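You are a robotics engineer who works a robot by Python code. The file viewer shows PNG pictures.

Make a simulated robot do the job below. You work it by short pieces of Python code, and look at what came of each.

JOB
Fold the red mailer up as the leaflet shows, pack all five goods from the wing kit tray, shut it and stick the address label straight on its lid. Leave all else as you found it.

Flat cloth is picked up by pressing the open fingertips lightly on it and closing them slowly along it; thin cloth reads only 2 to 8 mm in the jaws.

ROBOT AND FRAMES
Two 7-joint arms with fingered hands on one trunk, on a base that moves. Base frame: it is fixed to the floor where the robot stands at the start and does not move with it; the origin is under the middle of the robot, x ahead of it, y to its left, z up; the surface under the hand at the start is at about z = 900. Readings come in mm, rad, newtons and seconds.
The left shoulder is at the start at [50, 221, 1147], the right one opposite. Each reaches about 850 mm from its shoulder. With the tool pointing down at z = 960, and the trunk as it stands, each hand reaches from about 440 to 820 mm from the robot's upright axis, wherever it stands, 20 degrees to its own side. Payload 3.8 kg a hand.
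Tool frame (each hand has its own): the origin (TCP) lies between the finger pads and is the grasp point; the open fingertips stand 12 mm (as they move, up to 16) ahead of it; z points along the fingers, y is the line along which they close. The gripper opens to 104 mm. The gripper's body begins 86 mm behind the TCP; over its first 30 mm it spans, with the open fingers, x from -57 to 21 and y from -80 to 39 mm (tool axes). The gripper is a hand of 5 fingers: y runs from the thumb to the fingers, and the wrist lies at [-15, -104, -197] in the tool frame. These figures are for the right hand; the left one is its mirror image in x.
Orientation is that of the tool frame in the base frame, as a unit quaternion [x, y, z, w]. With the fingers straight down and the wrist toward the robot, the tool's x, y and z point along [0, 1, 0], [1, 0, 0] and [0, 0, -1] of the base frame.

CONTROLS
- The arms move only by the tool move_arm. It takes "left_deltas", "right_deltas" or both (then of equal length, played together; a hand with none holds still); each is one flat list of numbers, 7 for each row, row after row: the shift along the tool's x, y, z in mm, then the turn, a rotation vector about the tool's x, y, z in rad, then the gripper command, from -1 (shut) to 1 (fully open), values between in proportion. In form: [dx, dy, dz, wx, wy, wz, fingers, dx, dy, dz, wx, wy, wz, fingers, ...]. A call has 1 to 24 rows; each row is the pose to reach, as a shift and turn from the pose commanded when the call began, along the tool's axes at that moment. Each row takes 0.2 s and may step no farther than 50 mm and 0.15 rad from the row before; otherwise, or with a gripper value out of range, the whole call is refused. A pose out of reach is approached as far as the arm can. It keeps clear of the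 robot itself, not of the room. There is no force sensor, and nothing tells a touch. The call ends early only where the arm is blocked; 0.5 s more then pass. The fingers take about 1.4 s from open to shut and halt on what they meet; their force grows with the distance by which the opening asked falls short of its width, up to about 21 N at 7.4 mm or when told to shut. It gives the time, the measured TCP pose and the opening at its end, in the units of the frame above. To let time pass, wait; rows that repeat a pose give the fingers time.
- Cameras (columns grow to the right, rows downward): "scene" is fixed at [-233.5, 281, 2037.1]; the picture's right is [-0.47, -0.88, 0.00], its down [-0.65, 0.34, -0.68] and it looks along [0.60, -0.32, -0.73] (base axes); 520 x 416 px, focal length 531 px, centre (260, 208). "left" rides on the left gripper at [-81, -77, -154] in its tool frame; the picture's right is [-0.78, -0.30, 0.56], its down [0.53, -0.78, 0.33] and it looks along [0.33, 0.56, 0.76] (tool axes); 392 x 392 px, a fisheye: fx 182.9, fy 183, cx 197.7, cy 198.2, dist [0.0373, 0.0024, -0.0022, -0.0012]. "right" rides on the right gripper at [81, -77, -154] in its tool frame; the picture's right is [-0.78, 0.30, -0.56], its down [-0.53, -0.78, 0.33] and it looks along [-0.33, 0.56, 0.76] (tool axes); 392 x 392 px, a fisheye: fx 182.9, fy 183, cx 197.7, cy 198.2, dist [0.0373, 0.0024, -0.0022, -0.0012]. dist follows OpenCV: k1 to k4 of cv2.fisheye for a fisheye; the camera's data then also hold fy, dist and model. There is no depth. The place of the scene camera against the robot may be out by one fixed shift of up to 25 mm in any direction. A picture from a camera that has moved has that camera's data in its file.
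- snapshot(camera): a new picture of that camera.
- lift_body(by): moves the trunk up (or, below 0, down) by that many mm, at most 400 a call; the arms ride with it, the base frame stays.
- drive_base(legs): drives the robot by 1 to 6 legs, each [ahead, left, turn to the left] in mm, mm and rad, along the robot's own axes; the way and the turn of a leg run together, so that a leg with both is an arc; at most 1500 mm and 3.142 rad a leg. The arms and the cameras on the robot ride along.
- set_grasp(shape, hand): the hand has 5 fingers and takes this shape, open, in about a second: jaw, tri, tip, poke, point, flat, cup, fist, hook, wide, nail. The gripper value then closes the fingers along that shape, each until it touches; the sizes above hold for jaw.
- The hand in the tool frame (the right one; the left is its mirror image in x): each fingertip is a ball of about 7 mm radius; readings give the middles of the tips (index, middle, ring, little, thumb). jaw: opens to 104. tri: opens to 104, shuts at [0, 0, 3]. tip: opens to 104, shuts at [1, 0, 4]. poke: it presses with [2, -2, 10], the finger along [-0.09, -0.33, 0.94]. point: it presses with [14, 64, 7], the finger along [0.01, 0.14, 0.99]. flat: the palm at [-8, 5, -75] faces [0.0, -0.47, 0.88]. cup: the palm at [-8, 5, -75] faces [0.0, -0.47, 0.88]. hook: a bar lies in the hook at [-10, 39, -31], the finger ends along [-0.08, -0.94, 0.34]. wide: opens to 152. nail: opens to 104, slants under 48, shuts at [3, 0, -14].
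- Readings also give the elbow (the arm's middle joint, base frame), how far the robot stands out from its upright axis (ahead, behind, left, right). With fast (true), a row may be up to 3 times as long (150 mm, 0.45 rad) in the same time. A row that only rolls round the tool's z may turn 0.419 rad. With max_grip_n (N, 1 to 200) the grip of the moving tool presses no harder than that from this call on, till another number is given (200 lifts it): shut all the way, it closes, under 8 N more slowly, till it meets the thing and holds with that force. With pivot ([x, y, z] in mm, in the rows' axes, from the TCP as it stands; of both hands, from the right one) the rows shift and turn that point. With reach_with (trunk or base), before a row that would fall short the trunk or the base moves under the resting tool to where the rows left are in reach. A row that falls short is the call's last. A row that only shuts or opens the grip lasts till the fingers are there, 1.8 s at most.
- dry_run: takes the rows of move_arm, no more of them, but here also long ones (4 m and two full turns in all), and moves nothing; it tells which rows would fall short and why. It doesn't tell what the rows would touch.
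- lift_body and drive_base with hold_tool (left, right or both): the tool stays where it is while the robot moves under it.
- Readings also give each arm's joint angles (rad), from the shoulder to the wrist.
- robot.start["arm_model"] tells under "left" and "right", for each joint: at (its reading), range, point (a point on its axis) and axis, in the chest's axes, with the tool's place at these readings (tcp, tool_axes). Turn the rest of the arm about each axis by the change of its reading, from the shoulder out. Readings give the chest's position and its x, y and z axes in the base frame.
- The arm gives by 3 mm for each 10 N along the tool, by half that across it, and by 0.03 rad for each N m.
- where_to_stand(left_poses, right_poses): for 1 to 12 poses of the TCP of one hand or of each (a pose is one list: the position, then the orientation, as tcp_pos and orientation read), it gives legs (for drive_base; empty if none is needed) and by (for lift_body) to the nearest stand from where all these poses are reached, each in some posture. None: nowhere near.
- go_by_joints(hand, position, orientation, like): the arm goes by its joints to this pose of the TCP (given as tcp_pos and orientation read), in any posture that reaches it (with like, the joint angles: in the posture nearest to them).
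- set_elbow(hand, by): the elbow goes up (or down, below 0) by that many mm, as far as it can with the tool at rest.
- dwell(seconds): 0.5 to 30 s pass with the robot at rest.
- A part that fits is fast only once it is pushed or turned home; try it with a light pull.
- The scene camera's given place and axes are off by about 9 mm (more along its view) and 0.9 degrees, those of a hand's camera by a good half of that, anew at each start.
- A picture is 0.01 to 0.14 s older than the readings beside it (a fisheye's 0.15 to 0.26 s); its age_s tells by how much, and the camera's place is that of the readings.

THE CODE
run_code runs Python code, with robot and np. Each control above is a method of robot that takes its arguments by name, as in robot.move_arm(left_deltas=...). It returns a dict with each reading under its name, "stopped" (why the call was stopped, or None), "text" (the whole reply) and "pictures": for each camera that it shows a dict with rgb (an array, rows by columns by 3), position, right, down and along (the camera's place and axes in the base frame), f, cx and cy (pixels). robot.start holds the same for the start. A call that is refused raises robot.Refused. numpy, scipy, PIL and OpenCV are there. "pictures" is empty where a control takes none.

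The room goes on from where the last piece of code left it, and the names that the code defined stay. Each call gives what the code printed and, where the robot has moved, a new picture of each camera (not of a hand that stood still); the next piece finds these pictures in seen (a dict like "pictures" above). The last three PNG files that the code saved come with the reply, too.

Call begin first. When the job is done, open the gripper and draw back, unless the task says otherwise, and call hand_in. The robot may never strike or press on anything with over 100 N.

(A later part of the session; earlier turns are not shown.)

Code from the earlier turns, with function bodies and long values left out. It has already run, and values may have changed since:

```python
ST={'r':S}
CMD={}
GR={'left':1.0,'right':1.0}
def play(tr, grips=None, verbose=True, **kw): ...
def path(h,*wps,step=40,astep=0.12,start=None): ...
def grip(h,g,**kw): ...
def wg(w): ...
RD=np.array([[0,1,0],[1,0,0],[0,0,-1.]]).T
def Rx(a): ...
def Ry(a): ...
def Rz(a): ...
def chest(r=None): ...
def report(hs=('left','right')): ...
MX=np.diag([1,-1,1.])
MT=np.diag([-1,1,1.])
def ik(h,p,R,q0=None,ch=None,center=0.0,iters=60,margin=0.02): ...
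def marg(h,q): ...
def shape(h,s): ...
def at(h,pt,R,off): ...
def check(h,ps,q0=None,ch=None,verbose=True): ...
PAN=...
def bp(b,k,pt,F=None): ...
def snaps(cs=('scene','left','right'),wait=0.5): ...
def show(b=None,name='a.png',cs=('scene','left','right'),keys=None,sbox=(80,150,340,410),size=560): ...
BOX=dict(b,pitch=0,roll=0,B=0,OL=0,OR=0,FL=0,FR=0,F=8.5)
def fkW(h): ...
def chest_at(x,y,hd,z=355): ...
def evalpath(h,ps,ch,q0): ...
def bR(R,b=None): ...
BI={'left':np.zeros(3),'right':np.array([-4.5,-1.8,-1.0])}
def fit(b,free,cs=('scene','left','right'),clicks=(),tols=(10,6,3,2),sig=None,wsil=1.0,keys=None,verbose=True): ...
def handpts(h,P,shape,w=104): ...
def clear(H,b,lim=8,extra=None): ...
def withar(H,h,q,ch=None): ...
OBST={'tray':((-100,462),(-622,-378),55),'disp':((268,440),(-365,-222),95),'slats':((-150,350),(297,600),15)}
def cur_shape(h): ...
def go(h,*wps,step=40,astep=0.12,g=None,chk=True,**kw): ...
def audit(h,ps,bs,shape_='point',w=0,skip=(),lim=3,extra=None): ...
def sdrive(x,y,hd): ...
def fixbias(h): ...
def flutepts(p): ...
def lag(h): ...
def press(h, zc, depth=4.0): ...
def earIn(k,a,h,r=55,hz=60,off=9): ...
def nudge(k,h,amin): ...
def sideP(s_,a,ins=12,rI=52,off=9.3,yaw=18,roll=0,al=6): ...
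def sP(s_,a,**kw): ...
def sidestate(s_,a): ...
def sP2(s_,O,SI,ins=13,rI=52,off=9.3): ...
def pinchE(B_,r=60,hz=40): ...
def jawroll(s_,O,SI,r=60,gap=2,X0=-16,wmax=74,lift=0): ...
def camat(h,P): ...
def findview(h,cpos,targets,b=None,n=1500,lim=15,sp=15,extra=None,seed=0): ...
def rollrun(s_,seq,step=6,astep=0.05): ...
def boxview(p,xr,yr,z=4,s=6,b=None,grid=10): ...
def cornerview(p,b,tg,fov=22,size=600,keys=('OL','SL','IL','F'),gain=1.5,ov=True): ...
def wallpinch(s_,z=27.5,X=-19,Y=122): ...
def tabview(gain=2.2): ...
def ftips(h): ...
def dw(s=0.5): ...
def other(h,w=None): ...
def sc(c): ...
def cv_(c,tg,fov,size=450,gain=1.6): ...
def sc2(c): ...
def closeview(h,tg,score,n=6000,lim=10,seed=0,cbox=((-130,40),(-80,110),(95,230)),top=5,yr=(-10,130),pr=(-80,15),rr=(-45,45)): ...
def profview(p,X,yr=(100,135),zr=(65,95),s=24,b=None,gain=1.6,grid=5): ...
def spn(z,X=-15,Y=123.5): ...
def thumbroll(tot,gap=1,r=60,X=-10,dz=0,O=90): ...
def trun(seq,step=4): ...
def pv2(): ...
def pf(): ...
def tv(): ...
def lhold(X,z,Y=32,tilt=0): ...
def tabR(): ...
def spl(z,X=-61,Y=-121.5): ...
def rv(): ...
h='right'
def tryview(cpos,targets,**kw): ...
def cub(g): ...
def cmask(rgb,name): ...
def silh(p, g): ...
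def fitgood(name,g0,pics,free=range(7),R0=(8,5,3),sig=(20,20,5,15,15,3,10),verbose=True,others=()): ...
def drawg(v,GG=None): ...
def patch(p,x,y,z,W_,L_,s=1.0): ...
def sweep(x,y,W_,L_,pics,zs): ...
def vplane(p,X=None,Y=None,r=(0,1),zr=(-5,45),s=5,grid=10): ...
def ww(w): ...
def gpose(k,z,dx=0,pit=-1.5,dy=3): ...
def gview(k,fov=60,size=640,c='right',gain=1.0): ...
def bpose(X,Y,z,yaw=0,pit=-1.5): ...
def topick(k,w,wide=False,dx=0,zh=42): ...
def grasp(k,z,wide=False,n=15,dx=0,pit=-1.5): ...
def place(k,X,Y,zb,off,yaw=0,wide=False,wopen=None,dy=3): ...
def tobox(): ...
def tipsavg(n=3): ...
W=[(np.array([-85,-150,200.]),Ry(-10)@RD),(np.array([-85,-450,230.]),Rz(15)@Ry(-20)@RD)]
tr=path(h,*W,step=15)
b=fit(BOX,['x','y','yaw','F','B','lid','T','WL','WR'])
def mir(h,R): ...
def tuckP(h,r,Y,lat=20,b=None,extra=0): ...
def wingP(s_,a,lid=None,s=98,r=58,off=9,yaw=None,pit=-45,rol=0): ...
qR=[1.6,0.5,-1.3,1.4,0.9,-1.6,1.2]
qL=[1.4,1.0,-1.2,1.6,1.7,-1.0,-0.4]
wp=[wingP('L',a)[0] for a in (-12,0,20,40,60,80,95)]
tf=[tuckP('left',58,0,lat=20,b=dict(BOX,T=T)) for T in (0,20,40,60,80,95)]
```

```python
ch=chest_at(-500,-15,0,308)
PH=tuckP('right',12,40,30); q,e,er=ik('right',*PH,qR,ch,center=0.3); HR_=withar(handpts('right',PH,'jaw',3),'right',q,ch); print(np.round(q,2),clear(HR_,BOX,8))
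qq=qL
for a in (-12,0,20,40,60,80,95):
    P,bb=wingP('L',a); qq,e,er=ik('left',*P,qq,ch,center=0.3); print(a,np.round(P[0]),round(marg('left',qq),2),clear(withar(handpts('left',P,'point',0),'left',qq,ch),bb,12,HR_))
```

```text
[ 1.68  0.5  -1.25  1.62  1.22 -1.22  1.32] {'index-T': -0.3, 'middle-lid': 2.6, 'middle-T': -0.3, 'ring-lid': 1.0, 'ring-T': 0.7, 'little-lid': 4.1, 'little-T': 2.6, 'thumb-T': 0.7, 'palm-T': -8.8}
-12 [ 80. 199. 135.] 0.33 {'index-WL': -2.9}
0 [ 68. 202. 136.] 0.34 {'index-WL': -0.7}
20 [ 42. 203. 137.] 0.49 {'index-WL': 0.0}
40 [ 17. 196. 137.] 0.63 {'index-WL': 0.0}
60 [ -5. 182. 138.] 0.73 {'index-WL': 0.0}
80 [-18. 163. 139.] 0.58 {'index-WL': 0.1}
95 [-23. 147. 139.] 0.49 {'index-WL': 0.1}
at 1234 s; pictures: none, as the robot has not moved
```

```python
sdrive(-505,-15,0)
def hold(h,r=28,Y=40,lat=25):
    BI[h]=np.zeros(3); P=tuckP(h,r,Y,lat); up=tuckP(h,100,Y-(20 if h=='right' else -20),lat)
    W=[(np.array([CMD[h][0][0]-10,CMD[h][0][1],330.]),CMD[h][1]),(up[0]+[-60,0,10],up[1]),up]
    tr=path(h,*W,P,step=15); audit(h,tr,[BOX]*len(tr),'jaw',40,lim=2,extra=other(h)); check(h,tr)
    go(h,*W,step=30,g=wg(40)); fixbias(h)
    go(h,tuckP(h,r,Y,lat),step=12); dw()
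    grip(h,wg(14),verbose=False); dw(); grip(h,-1,verbose=False); dw(); print(ftips(h),ST['r'][h+'_width'],np.round(lag(h),1))
    play({h:[(CMD[h][0]-[0,0,1.2],CMD[h][1])]},verbose=False)
hold('right')
go('left',(np.array([-120,380,260.]),mir('left',Rz(55)@Ry(-30)@RD)),step=35)
shape('left','point'); dw(1.0)
h='left'; P,_=wingP('L',0,off=17); W=[(P[0]+[-10,70,30],P[1]),(P[0]+[0,40,0],P[1])]
tr=path(h,*W,P,step=15); audit(h,tr,[BOX]*len(tr),lim=4,extra=other(h))
go(h,*W,step=30); fixbias(h); go(h,wingP('L',0,off=17)[0],step=12)
snaps(wait=0.6); b=fit(BOX,['x','y','yaw','lid','T','WL']); show(b,'a.png',sbox=(80,100,396,416))
```

```text
base [-503.2  -16.5   -0.7]
  audit right {}
  check right True margin,joint,row (0.09, 4, 0) q end [1.7, 0.43, -1.21, 1.58, 1.2, -1.34, 1.29]
right p [55.1, 6.5, 346.8] err [0.5, 1.4, -1.7] rerr [0.001, 0.005, 0.005] w 40.2 q [1.8, 0.4, -1.12, 1.46, 1.29, -1.45, 1.19] el [-197.0, -331.0, 363.0]
  bias right [ 0.14  0.77 -1.19]
right p [52.0, 25.0, 277.8] err [-0.2, 0.6, 0.1] rerr [0.002, 0.001, 0.002] w 40.2 q [1.71, 0.43, -1.21, 1.58, 1.21, -1.35, 1.29] el [-198.0, -335.0, 331.0]
f 5.6 th -6.8 d 12.4 0.0 [0.5 2.1 1.7]
left p [-117.5, 381.6, 257.4] err [2.5, 1.6, -2.6] rerr [0.002, -0.003, 0.004] w 0.1 q [1.89, 1.9, -1.54, 1.82, 2.56, -1.21, -1.09] el [-528.0, 490.0, 288.0]
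  audit left {'index-WL': 7.3}
left p [75.0, 243.3, 131.9] err [-1.0, 1.3, -3.5] rerr [0.0, 0.002, -0.003] w 96.0 q [1.21, 0.75, -0.92, 0.69, 2.54, -1.61, -1.62] el [-249.0, 384.0, 226.0]
  bias left [-1.06  1.41 -3.09]
left p [76.1, 198.2, 136.0] err [-0.9, -2.4, -2.5] rerr [0.001, 0.004, -0.004] w 96.0 q [1.13, 0.75, -0.83, 0.89, 2.48, -1.48, -1.53] el [-257.0, 386.0, 209.0]
{'x': -41.8, 'y': -13.7, 'yaw': -1.2, 'lid': 2.5, 'T': -1.0, 'WL': -0.4} {'scene': (359, 1560), 'left': (389, 428), 'right': (302, 515)}
at 1256 s; pictures: scene, right, left, a.png
```

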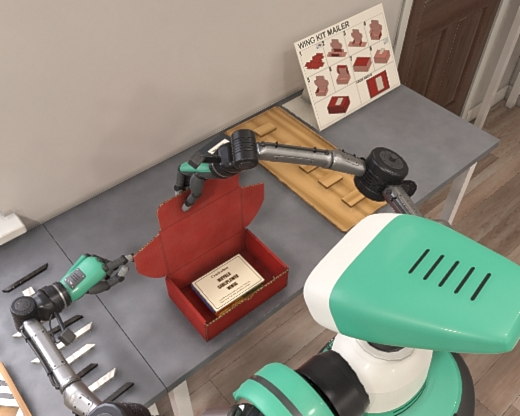

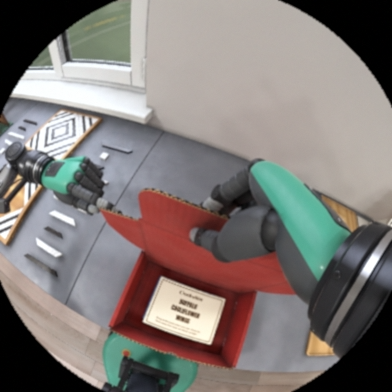

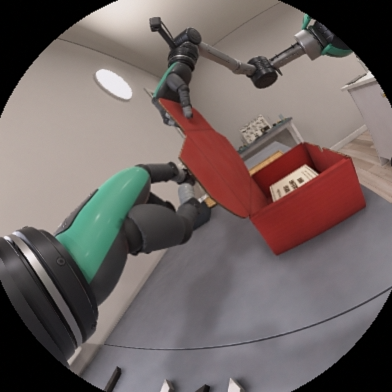

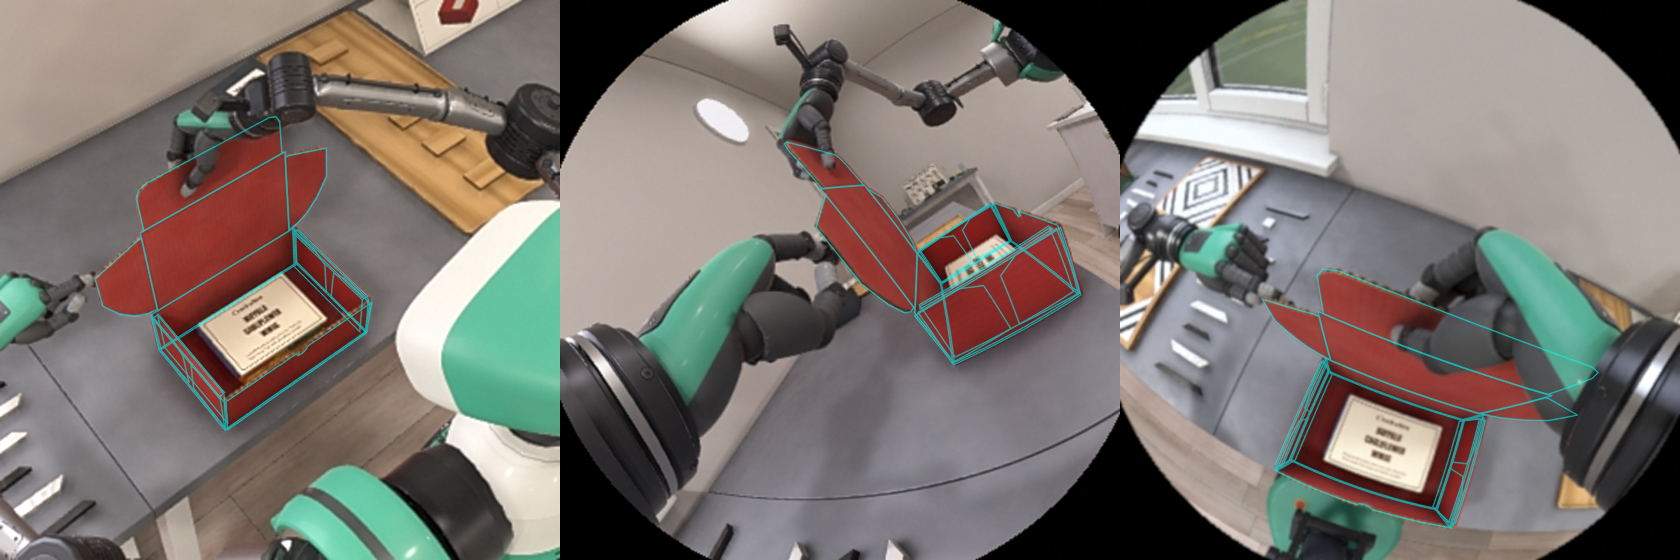

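```python
BI['left']=np.array([-1,0,-2.5])
go(h,*[wingP('L',a)[0] for a in (0,15,30,45)],step=8,astep=0.06)
snaps(wait=0.6); b=fit(dict(BOX,WL=45),['x','y','yaw','lid','T','WL']); show(b,'a.png',sbox=(80,100,396,416))
assert abs(b['WL']-45)<10 and abs(b['yaw']-BOX['yaw'])<4
BOX.update({k:b[k] for k in ('x','y','yaw','lid')})
go(h,*[wingP('L',a)[0] for a in (60,75,92)],step=8,astep=0.06)
snaps(wait=0.6); b=fit(dict(BOX,WL=92),['x','y','yaw','lid','T','WL']); show(b,'b.png',sbox=(80,100,396,416))
```

```text
left p [13.1, 193.7, 137.5] err [0.7, 1.0, -2.6] rerr [-0.003, 0.005, 0.003] w 96.0 q [0.55, 1.1, -0.45, 1.64, 2.5, -0.95, -1.36] el [-375.0, 460.0, 190.0]
{'x': -42.6, 'y': -13.9, 'yaw': -0.7, 'lid': 2.9, 'T': -3.6, 'WL': 41.0} {'scene': (342, 1565), 'left': (410, 470), 'right': (316, 540)}
left p [-20.8, 151.7, 139.2] err [0.8, -0.2, -0.9] rerr [-0.002, 0.002, -0.003] w 0.0 q [0.17, 1.23, -0.23, 2.03, 2.42, -0.5, -1.23] el [-427.0, 478.0, 205.0]
{'x': -40.7, 'y': -12.7, 'yaw': -1.3, 'lid': 3.2, 'T': -2.9, 'WL': 90.9} {'scene': (331, 1542), 'left': (467, 596), 'right': (270, 473)}
at 1262 s; pictures: scene, left, a.png, b.png
```

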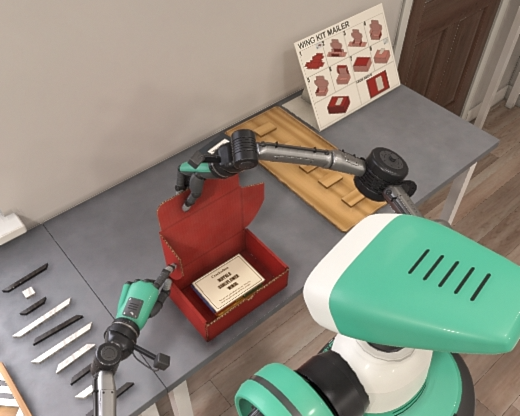

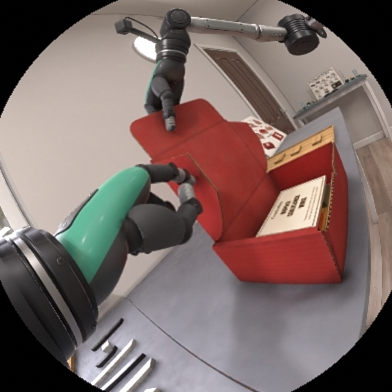

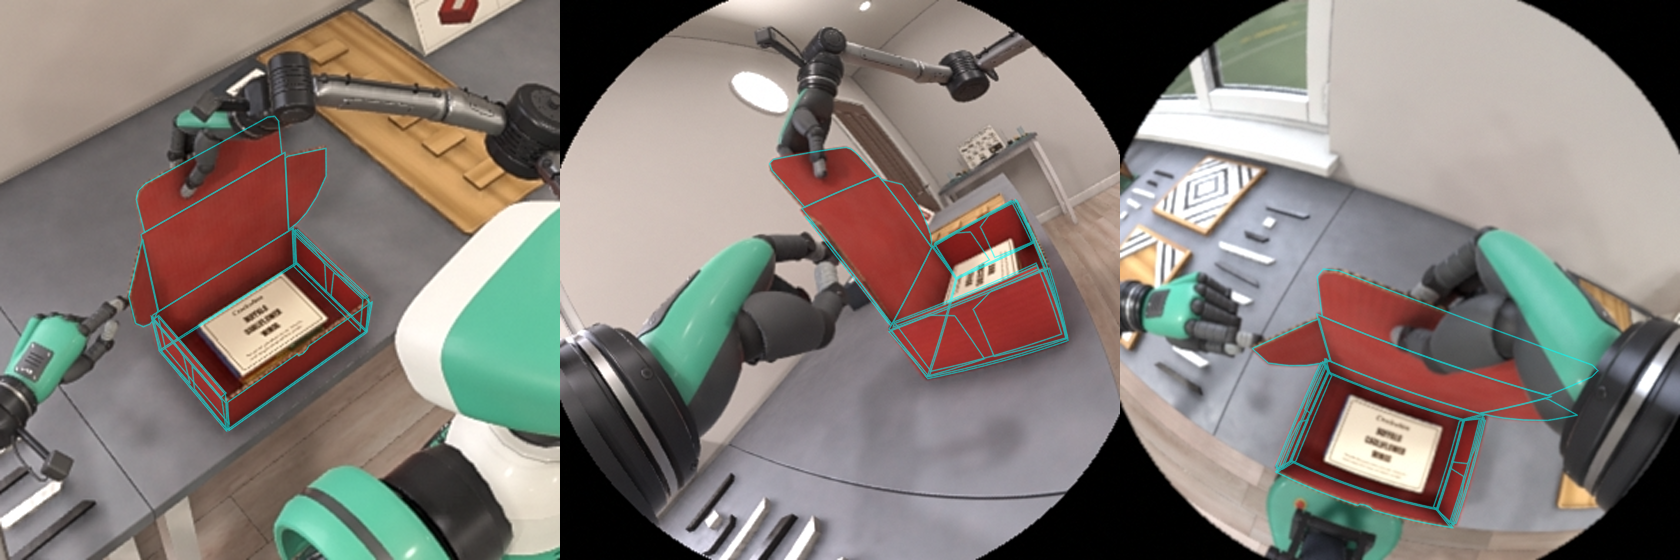

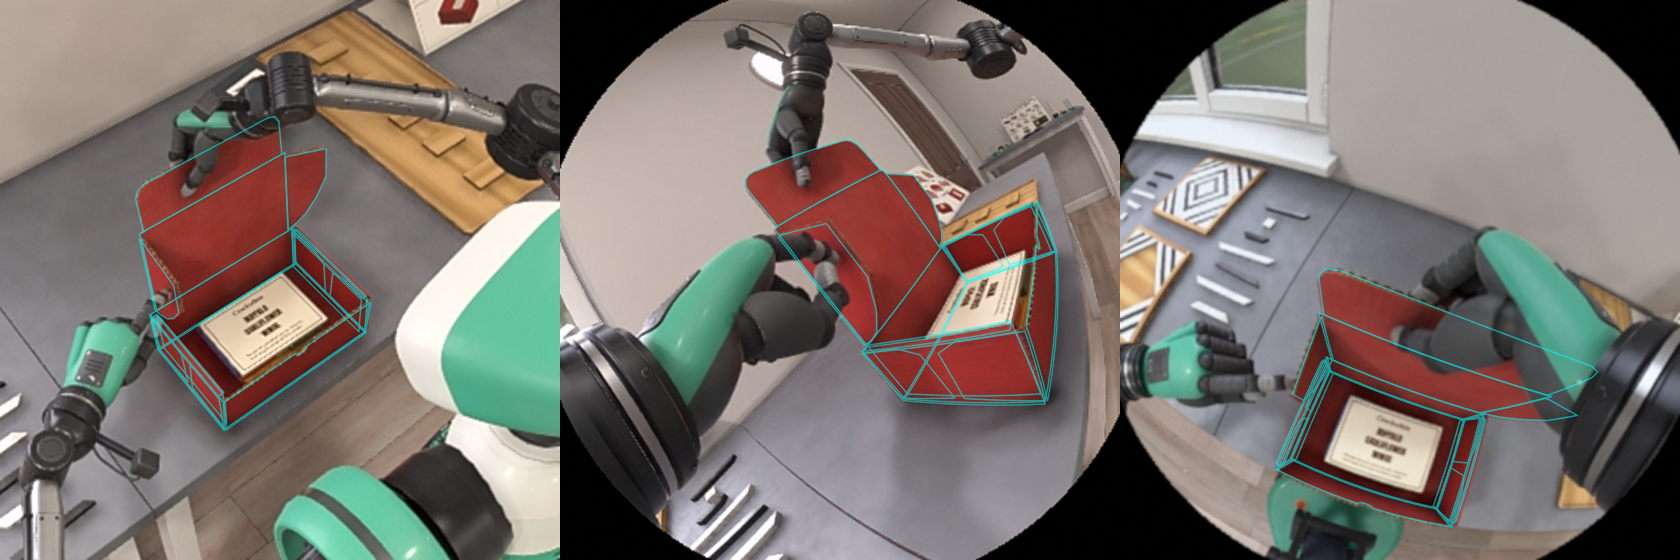

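```python
import inspect
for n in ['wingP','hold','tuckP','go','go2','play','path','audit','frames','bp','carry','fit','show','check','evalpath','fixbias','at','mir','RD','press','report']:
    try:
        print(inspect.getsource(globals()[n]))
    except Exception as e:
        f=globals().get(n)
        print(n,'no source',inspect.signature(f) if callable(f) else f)
print(BOX); print(PAN); print(OBST)
report()
```

```text
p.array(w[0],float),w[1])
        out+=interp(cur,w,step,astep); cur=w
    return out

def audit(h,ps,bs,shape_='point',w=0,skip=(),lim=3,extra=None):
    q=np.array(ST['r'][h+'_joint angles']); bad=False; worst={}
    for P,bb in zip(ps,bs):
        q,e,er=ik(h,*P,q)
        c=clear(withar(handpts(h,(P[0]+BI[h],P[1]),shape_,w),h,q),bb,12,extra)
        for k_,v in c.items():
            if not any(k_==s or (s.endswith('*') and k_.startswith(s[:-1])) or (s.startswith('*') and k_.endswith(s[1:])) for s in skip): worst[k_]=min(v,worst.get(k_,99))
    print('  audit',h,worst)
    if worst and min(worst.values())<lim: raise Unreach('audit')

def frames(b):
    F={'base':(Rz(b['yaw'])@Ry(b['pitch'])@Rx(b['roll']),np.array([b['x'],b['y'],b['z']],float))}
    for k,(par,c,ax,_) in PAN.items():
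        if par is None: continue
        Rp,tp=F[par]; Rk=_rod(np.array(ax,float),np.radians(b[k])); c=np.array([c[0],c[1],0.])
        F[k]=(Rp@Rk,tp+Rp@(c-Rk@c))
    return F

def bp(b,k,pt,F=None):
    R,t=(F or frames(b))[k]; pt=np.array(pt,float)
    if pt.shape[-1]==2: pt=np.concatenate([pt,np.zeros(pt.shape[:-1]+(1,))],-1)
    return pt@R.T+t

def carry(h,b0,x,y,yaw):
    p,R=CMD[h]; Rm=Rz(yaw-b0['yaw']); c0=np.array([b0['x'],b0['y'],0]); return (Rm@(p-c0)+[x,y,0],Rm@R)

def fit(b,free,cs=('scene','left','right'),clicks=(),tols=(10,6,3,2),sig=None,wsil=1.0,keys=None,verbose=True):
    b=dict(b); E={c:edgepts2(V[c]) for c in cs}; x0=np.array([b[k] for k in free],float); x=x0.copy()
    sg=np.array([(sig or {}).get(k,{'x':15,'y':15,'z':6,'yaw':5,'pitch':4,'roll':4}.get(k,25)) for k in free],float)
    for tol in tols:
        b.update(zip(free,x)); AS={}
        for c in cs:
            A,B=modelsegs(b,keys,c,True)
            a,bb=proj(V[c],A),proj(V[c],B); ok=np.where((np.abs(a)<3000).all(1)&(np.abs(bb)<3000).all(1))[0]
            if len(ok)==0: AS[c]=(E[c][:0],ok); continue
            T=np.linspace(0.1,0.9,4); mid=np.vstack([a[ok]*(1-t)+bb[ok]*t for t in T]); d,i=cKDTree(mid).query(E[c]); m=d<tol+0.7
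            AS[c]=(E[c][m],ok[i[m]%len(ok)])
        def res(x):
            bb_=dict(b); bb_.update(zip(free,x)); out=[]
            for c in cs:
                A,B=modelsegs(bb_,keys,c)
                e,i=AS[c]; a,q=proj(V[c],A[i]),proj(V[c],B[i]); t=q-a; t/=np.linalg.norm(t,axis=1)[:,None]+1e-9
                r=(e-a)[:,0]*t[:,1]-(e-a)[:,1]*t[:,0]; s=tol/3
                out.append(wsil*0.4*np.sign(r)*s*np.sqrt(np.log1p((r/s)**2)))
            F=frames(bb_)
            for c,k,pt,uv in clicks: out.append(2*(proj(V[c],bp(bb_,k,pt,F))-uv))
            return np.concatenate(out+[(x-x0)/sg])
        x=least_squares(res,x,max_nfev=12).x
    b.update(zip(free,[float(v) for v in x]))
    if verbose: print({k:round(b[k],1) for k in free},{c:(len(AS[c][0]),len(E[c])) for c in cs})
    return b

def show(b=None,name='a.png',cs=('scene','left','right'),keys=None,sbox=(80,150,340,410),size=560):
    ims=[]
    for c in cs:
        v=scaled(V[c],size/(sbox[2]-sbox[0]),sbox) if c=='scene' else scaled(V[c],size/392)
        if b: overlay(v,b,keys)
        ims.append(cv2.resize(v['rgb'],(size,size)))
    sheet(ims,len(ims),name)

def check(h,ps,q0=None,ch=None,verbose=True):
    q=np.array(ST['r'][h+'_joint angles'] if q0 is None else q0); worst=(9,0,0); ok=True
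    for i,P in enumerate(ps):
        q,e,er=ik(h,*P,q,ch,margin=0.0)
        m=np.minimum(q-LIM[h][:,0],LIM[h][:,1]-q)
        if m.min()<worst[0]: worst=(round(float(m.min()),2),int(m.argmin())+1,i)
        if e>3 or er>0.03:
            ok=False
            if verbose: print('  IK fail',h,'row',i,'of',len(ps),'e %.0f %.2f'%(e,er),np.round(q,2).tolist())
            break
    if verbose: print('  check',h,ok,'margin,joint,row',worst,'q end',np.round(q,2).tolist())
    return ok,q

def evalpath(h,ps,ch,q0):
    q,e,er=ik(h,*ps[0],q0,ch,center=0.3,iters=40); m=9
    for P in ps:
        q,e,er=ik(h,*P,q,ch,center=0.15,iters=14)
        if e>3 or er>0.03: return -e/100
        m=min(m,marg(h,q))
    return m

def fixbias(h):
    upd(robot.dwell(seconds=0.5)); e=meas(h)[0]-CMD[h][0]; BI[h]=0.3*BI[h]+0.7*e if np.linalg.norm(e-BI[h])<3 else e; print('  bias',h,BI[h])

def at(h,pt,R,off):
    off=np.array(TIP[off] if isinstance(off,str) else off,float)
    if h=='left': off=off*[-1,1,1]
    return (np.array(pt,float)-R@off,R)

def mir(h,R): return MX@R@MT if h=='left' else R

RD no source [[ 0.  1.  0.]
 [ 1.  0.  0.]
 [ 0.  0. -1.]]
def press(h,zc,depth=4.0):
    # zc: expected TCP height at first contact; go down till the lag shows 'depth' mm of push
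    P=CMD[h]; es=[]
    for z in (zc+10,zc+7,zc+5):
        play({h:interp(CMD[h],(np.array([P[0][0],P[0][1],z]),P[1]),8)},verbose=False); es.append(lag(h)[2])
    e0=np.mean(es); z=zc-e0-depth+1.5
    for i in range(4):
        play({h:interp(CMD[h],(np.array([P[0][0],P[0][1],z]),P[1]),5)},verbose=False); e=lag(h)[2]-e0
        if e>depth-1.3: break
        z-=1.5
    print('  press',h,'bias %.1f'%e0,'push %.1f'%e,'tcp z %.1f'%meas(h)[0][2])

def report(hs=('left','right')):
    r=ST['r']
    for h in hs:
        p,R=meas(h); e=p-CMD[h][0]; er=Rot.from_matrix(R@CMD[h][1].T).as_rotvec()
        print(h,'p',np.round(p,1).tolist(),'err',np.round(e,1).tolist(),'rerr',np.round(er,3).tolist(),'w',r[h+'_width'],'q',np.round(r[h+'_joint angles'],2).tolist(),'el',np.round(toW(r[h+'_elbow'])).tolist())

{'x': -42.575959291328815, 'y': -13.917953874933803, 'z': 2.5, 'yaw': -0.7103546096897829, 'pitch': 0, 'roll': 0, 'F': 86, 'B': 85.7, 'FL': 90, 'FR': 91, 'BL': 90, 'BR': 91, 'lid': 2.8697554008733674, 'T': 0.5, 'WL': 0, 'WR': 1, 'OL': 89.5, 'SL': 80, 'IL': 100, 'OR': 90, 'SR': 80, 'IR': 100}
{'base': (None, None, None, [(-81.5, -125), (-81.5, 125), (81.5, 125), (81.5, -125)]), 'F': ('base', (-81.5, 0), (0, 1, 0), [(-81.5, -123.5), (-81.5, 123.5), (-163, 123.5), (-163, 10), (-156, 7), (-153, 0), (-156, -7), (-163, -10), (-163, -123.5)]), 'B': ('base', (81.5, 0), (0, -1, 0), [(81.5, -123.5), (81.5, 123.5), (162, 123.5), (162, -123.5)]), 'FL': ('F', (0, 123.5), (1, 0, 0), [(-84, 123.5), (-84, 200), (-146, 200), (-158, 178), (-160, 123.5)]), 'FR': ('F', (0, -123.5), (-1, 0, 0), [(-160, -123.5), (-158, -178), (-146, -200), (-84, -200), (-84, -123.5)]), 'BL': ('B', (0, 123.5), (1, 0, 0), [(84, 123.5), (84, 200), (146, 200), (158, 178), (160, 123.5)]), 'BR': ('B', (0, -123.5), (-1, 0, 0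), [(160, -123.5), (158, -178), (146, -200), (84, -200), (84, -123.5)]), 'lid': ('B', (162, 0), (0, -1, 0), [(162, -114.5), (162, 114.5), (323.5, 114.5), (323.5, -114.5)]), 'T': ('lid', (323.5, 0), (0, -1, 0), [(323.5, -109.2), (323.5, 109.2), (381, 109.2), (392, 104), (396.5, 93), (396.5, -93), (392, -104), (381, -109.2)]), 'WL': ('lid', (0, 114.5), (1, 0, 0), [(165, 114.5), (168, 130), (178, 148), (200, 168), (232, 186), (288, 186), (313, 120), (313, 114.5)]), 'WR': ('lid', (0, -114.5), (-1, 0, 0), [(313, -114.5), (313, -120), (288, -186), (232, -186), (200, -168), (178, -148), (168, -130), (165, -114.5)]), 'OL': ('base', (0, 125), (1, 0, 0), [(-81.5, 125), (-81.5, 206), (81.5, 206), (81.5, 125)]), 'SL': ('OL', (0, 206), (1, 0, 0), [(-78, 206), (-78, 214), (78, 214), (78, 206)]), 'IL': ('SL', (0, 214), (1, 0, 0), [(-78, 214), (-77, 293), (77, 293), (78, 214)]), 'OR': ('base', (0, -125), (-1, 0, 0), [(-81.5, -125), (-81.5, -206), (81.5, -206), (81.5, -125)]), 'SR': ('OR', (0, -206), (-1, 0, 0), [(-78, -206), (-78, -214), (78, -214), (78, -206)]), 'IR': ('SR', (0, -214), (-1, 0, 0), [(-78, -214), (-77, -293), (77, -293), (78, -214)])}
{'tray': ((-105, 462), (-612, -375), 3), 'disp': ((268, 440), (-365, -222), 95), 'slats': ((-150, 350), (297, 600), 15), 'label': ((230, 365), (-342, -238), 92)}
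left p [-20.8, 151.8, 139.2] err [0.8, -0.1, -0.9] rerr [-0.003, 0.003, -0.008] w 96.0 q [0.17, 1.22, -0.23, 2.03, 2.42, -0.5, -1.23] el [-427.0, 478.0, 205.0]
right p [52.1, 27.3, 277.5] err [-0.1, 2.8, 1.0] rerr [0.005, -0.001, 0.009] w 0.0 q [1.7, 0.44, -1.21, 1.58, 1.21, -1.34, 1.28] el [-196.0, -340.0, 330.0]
at 1262 s; pictures: none, as the robot has not moved
```

```python
snaps()
BOX['WL']=91
show(None,'a.png',sbox=(80,100,396,416),size=640)
show(BOX,'b.png',sbox=(80,100,396,416),size=640)
```

```text
at 1263 s; pictures: scene, a.png, b.png
```

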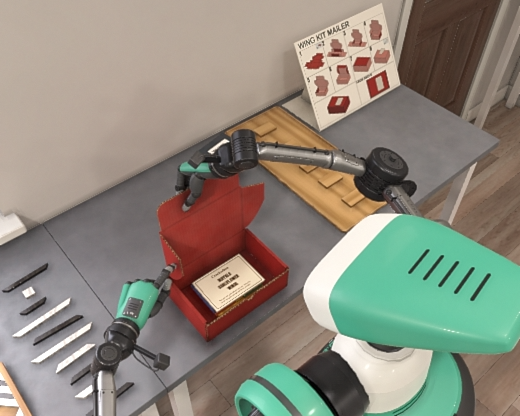

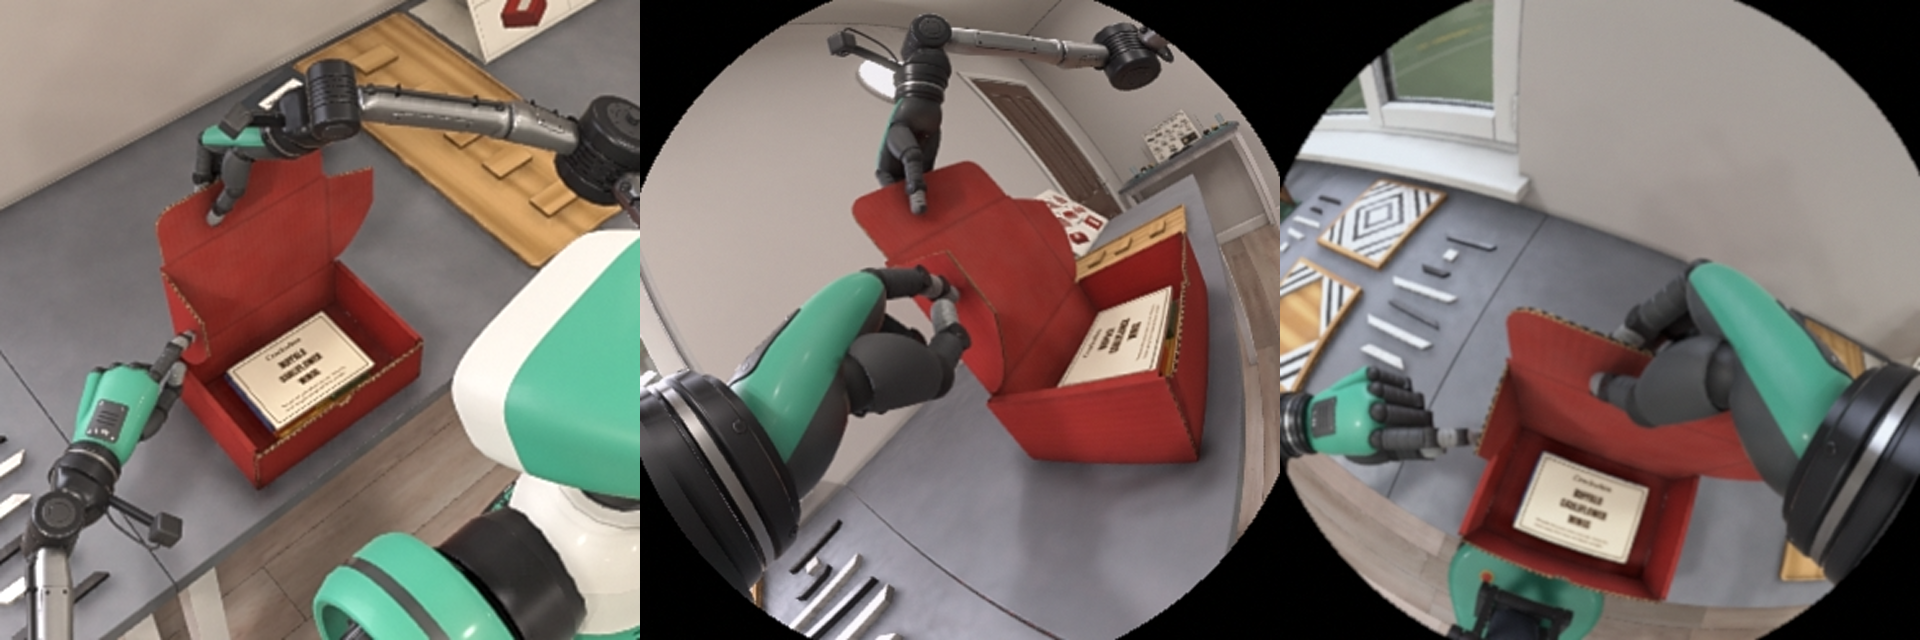

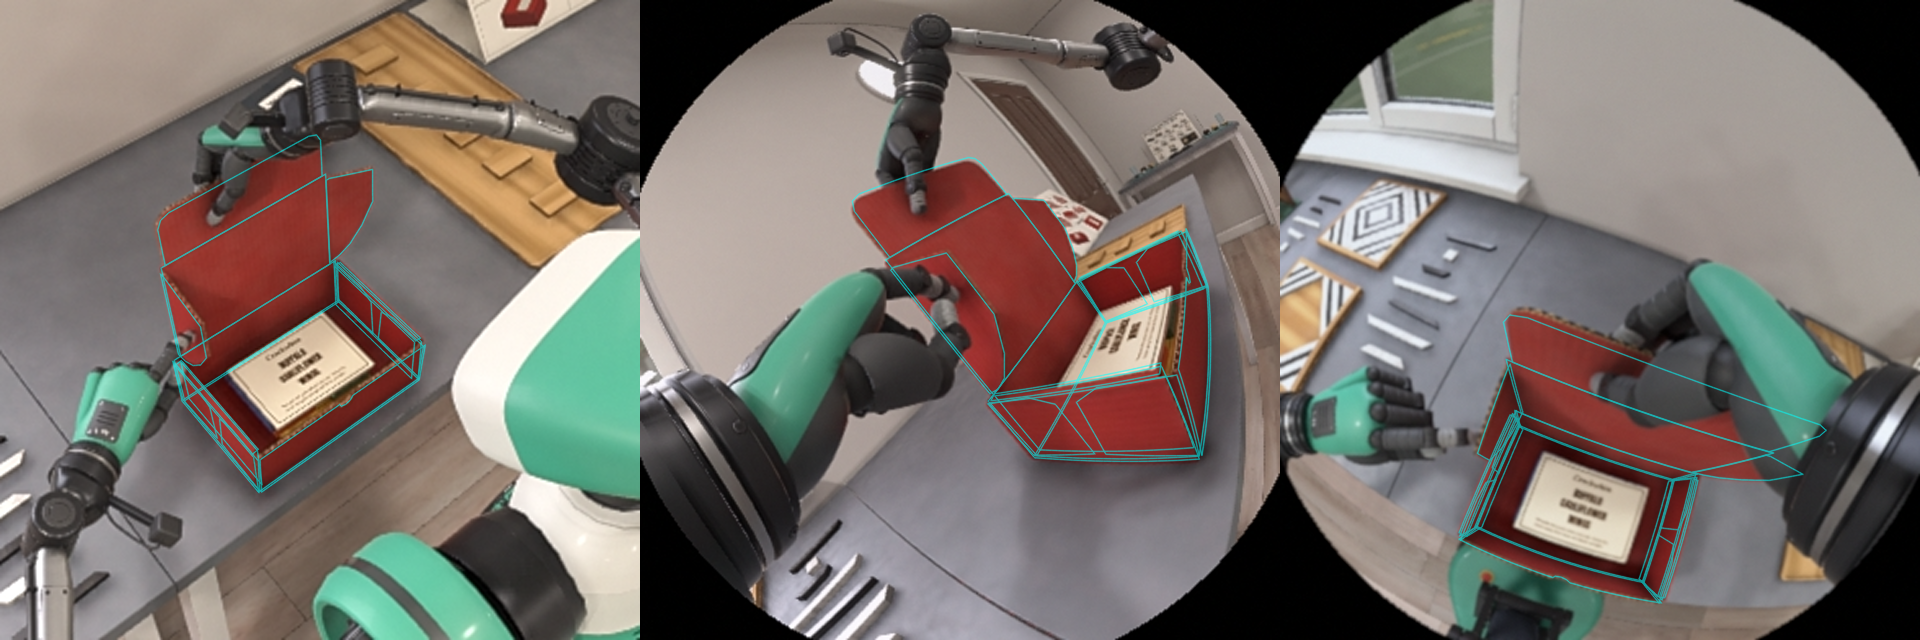

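```python
ps=[wingP('L',a)[0] for a in (85,78,70,62,54,46,40)]
go('left',*ps,step=10); dw(); dw()
snaps(); BOX['WL']=60
BOX=fit(BOX,['x','y','yaw','lid','T','WL','WR'])
show(BOX,'a.png',sbox=(80,100,396,416),size=640)
```

```text
left p [17.9, 196.9, 137.7] err [-0.5, 0.2, -1.8] rerr [-0.004, -0.004, 0.003] w 0.3 q [0.55, 1.0, -0.36, 1.57, 2.39, -1.07, -1.32] el [-366.0, 442.0, 172.0]
{'x': -41.9, 'y': -13.3, 'yaw': -0.8, 'lid': 2.9, 'T': -3.2, 'WL': 60.7, 'WR': 2.6} {'scene': (332, 1509), 'left': (394, 443), 'right': (301, 510)}
at 1267 s; pictures: scene, left, a.png
```

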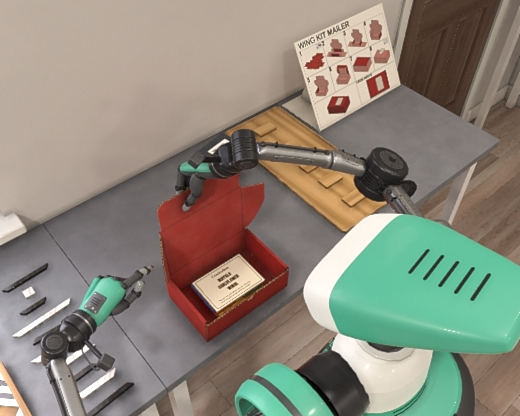

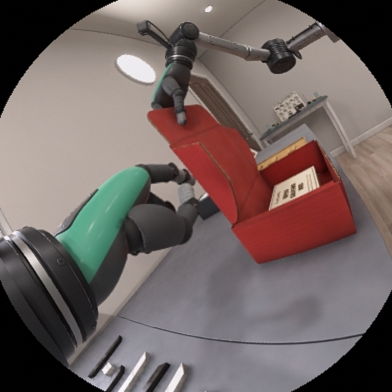

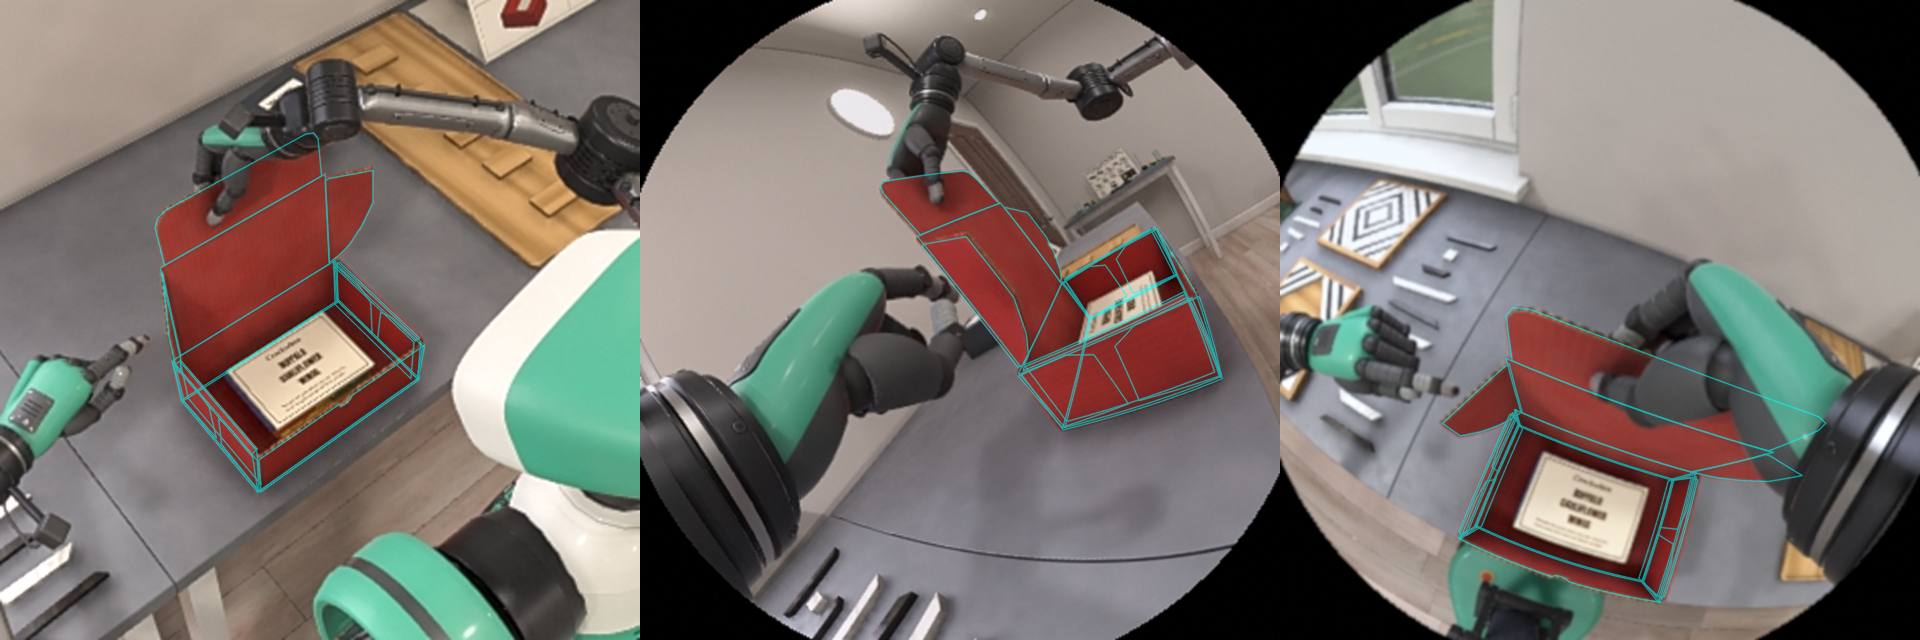

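```python
grip('right',wg(40),verbose=False); dw()
up=(CMD['right'][0]+[0,-10,80],CMD['right'][1])
go('right',up,step=20)
# left goes outward and up
pL,RL=CMD['left']
go('left',(pL+[-10,50,30],RL),(pL+[-30,70,150],RL),step=30)
dw(); snaps(); BOX=fit(BOX,['x','y','yaw','lid','T','WL','WR'])
show(BOX,'a.png',sbox=(80,100,396,416),size=640)
print(cur_shape('left'),cur_shape('right'),GR)
P0=wingP('R',0,off=17)[0]; print(np.round(P0[0]))
```

```text
right p [53.6, 17.7, 358.0] err [1.5, 3.3, 1.5] rerr [0.001, 0.002, 0.005] w 38.9 q [1.83, 0.37, -1.12, 1.43, 1.29, -1.46, 1.2] el [-197.0, -322.0, 367.0]
left p [-12.6, 267.9, 287.5] err [-0.9, 1.3, -2.0] rerr [-0.002, -0.002, 0.002] w 0.3 q [0.7, 1.21, -0.23, 1.56, 2.51, -1.24, -1.09] el [-377.0, 473.0, 234.0]
{'x': -41.1, 'y': -14.1, 'yaw': -1.0, 'lid': 2.6, 'T': -1.3, 'WL': 61.0, 'WR': 2.1} {'scene': (355, 1521), 'left': (349, 370), 'right': (284, 447)}
point jaw {'left': 1.0, 'right': -0.23076923076923073}
[  71. -235.  137.]
at 1273 s; pictures: scene, right, left, a.png
```

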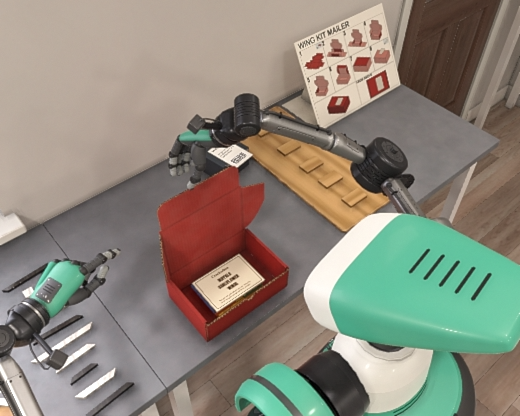

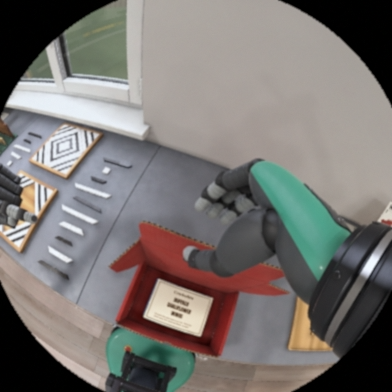

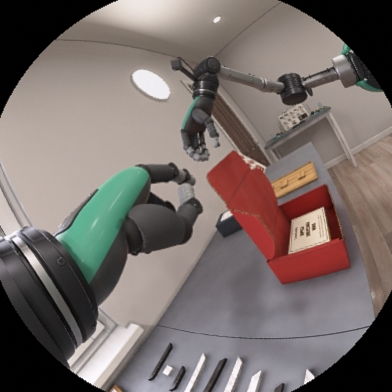

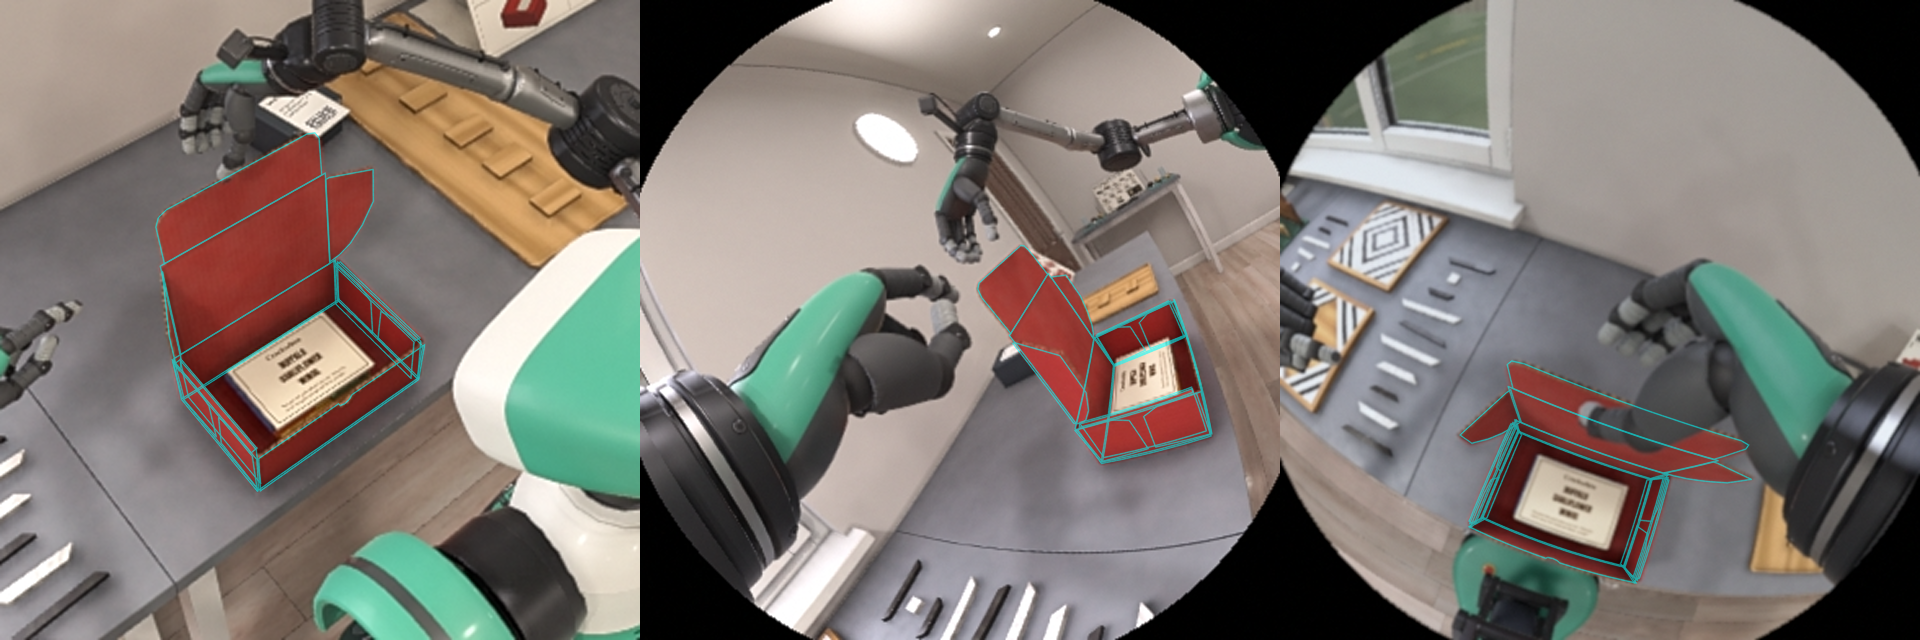

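```python
BI['right']=np.zeros(3)
P0=wingP('R',0,off=17)[0]
R0=CMD['right'][1]
W=[(np.array([50,-150,370.]),R0),(np.array([40,-290,300.]),wingP('R',20)[0][1])]
tr=path('right',*W,step=20); check('right',tr); audit('right',tr,[BOX]*len(tr),'jaw',40,extra=other('right'))
go('right',*W,step=35)
shape('right','point'); shape('left','jaw')
# left: to tool-down above the tuck
upL=tuckP('left',100,-20,25)
W=[(np.array([-30,170,380.]),upL[1])]
tr=path('left',*W,step=20); check('left',tr); audit('left',tr,[BOX]*len(tr),'jaw',104,extra=other('left'))
print(np.round(upL[0]))
```

```text
check right True margin,joint,row (0.5, 6, 8) q end [1.14, 0.93, -0.5, 1.19, 2.36, -1.45, -1.1]
  audit right {}
right p [40.8, -288.2, 296.8] err [0.8, 1.8, -3.2] rerr [0.008, -0.007, -0.002] w 38.9 q [1.11, 0.92, -0.47, 1.2, 2.34, -1.45, -1.1] el [-300.0, -462.0, 237.0]
  check left True margin,joint,row (0.34, 6, 11) q end [1.61, 0.98, -0.73, 1.81, 1.54, -1.66, 0.96]
  audit left {}
[ 57. -37. 351.]
at 1280 s; pictures: scene, right, left
```

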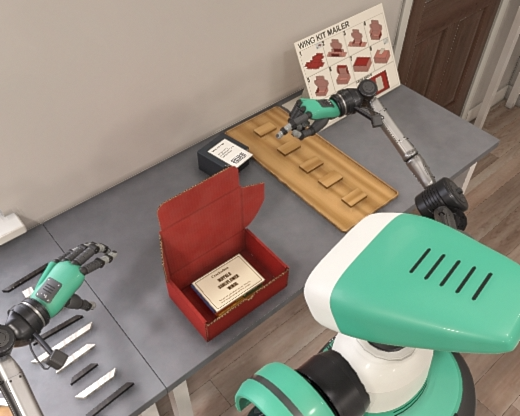

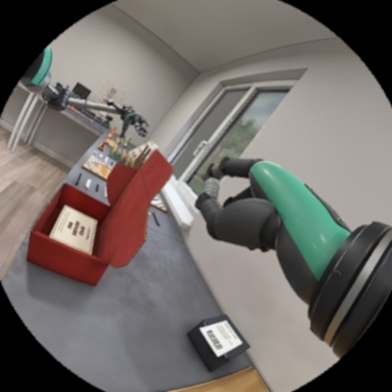

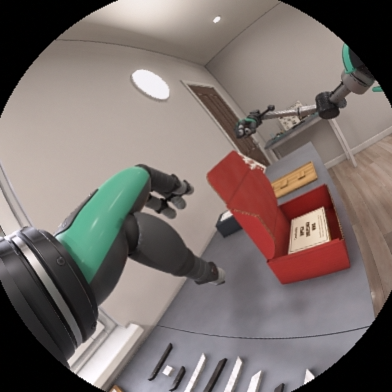

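```python
go('left',*W,step=35,g=wg(40))
dw(); snaps(); BOX=fit(BOX,['x','y','yaw','lid','T','WL','WR'])
hold('left',28,-40,25)
dw(); snaps(); BOX=fit(BOX,['x','y','yaw','lid','T','WL','WR'])
show(BOX,'a.png',sbox=(80,100,396,416),size=640)
ps=[];bs=[]
for a in range(0,95,8):
    P,bb=wingP('R',a); ps.append(P); bs.append(bb)
tr=path('right',(wingP('R',0,off=30)[0][0]+[0,-30,60],ps[0][1]),wingP('R',0,off=17)[0],step=20)
check('right',tr+ps)
audit('right',tr+ps,[BOX]*len(tr)+bs,'point',0,skip=('index-WR',),extra=other('right'))
```

```text
left p [-29.6, 170.7, 378.8] err [0.4, 0.7, -1.2] rerr [0.002, 0.0, 0.0] w 39.8 q [1.59, 0.97, -0.71, 1.82, 1.54, -1.68, 0.95] el [-283.0, 431.0, 320.0]
{'x': -42.0, 'y': -14.2, 'yaw': -0.9, 'lid': 2.6, 'T': -1.1, 'WL': 60.7, 'WR': 1.2} {'scene': (358, 1450), 'left': (280, 392), 'right': (336, 391)}
  audit left {}
  check left True margin,joint,row (0.36, 6, 0) q end [1.58, 0.42, -1.06, 1.59, 1.12, -1.44, 1.22]
left p [52.6, -37.7, 346.9] err [-2.3, -0.7, -1.6] rerr [-0.002, 0.001, -0.0] w 39.8 q [1.7, 0.39, -0.99, 1.48, 1.21, -1.53, 1.15] el [-187.0, 293.0, 342.0]
  bias left [-1.64 -0.5  -1.14]
left p [51.9, -56.3, 278.6] err [-0.9, 0.1, 0.9] rerr [-0.001, -0.0, -0.0] w 39.8 q [1.6, 0.42, -1.07, 1.59, 1.14, -1.43, 1.23] el [-187.0, 297.0, 308.0]
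f 5.9 th -5.8 d 11.7 0.1 [-0.9 -0.5  0.2]
{'x': -41.8, 'y': -14.4, 'yaw': -0.8, 'lid': 2.1, 'T': -1.9, 'WL': 60.6, 'WR': 1.4} {'scene': (304, 1454), 'left': (314, 536), 'right': (330, 398)}
  check right True margin,joint,row (0.38, 6, 5) q end [0.25, 1.24, -0.32, 2.03, 2.43, -0.47, -1.24]
  audit right {}
at 1296 s; pictures: scene, left, a.png
```

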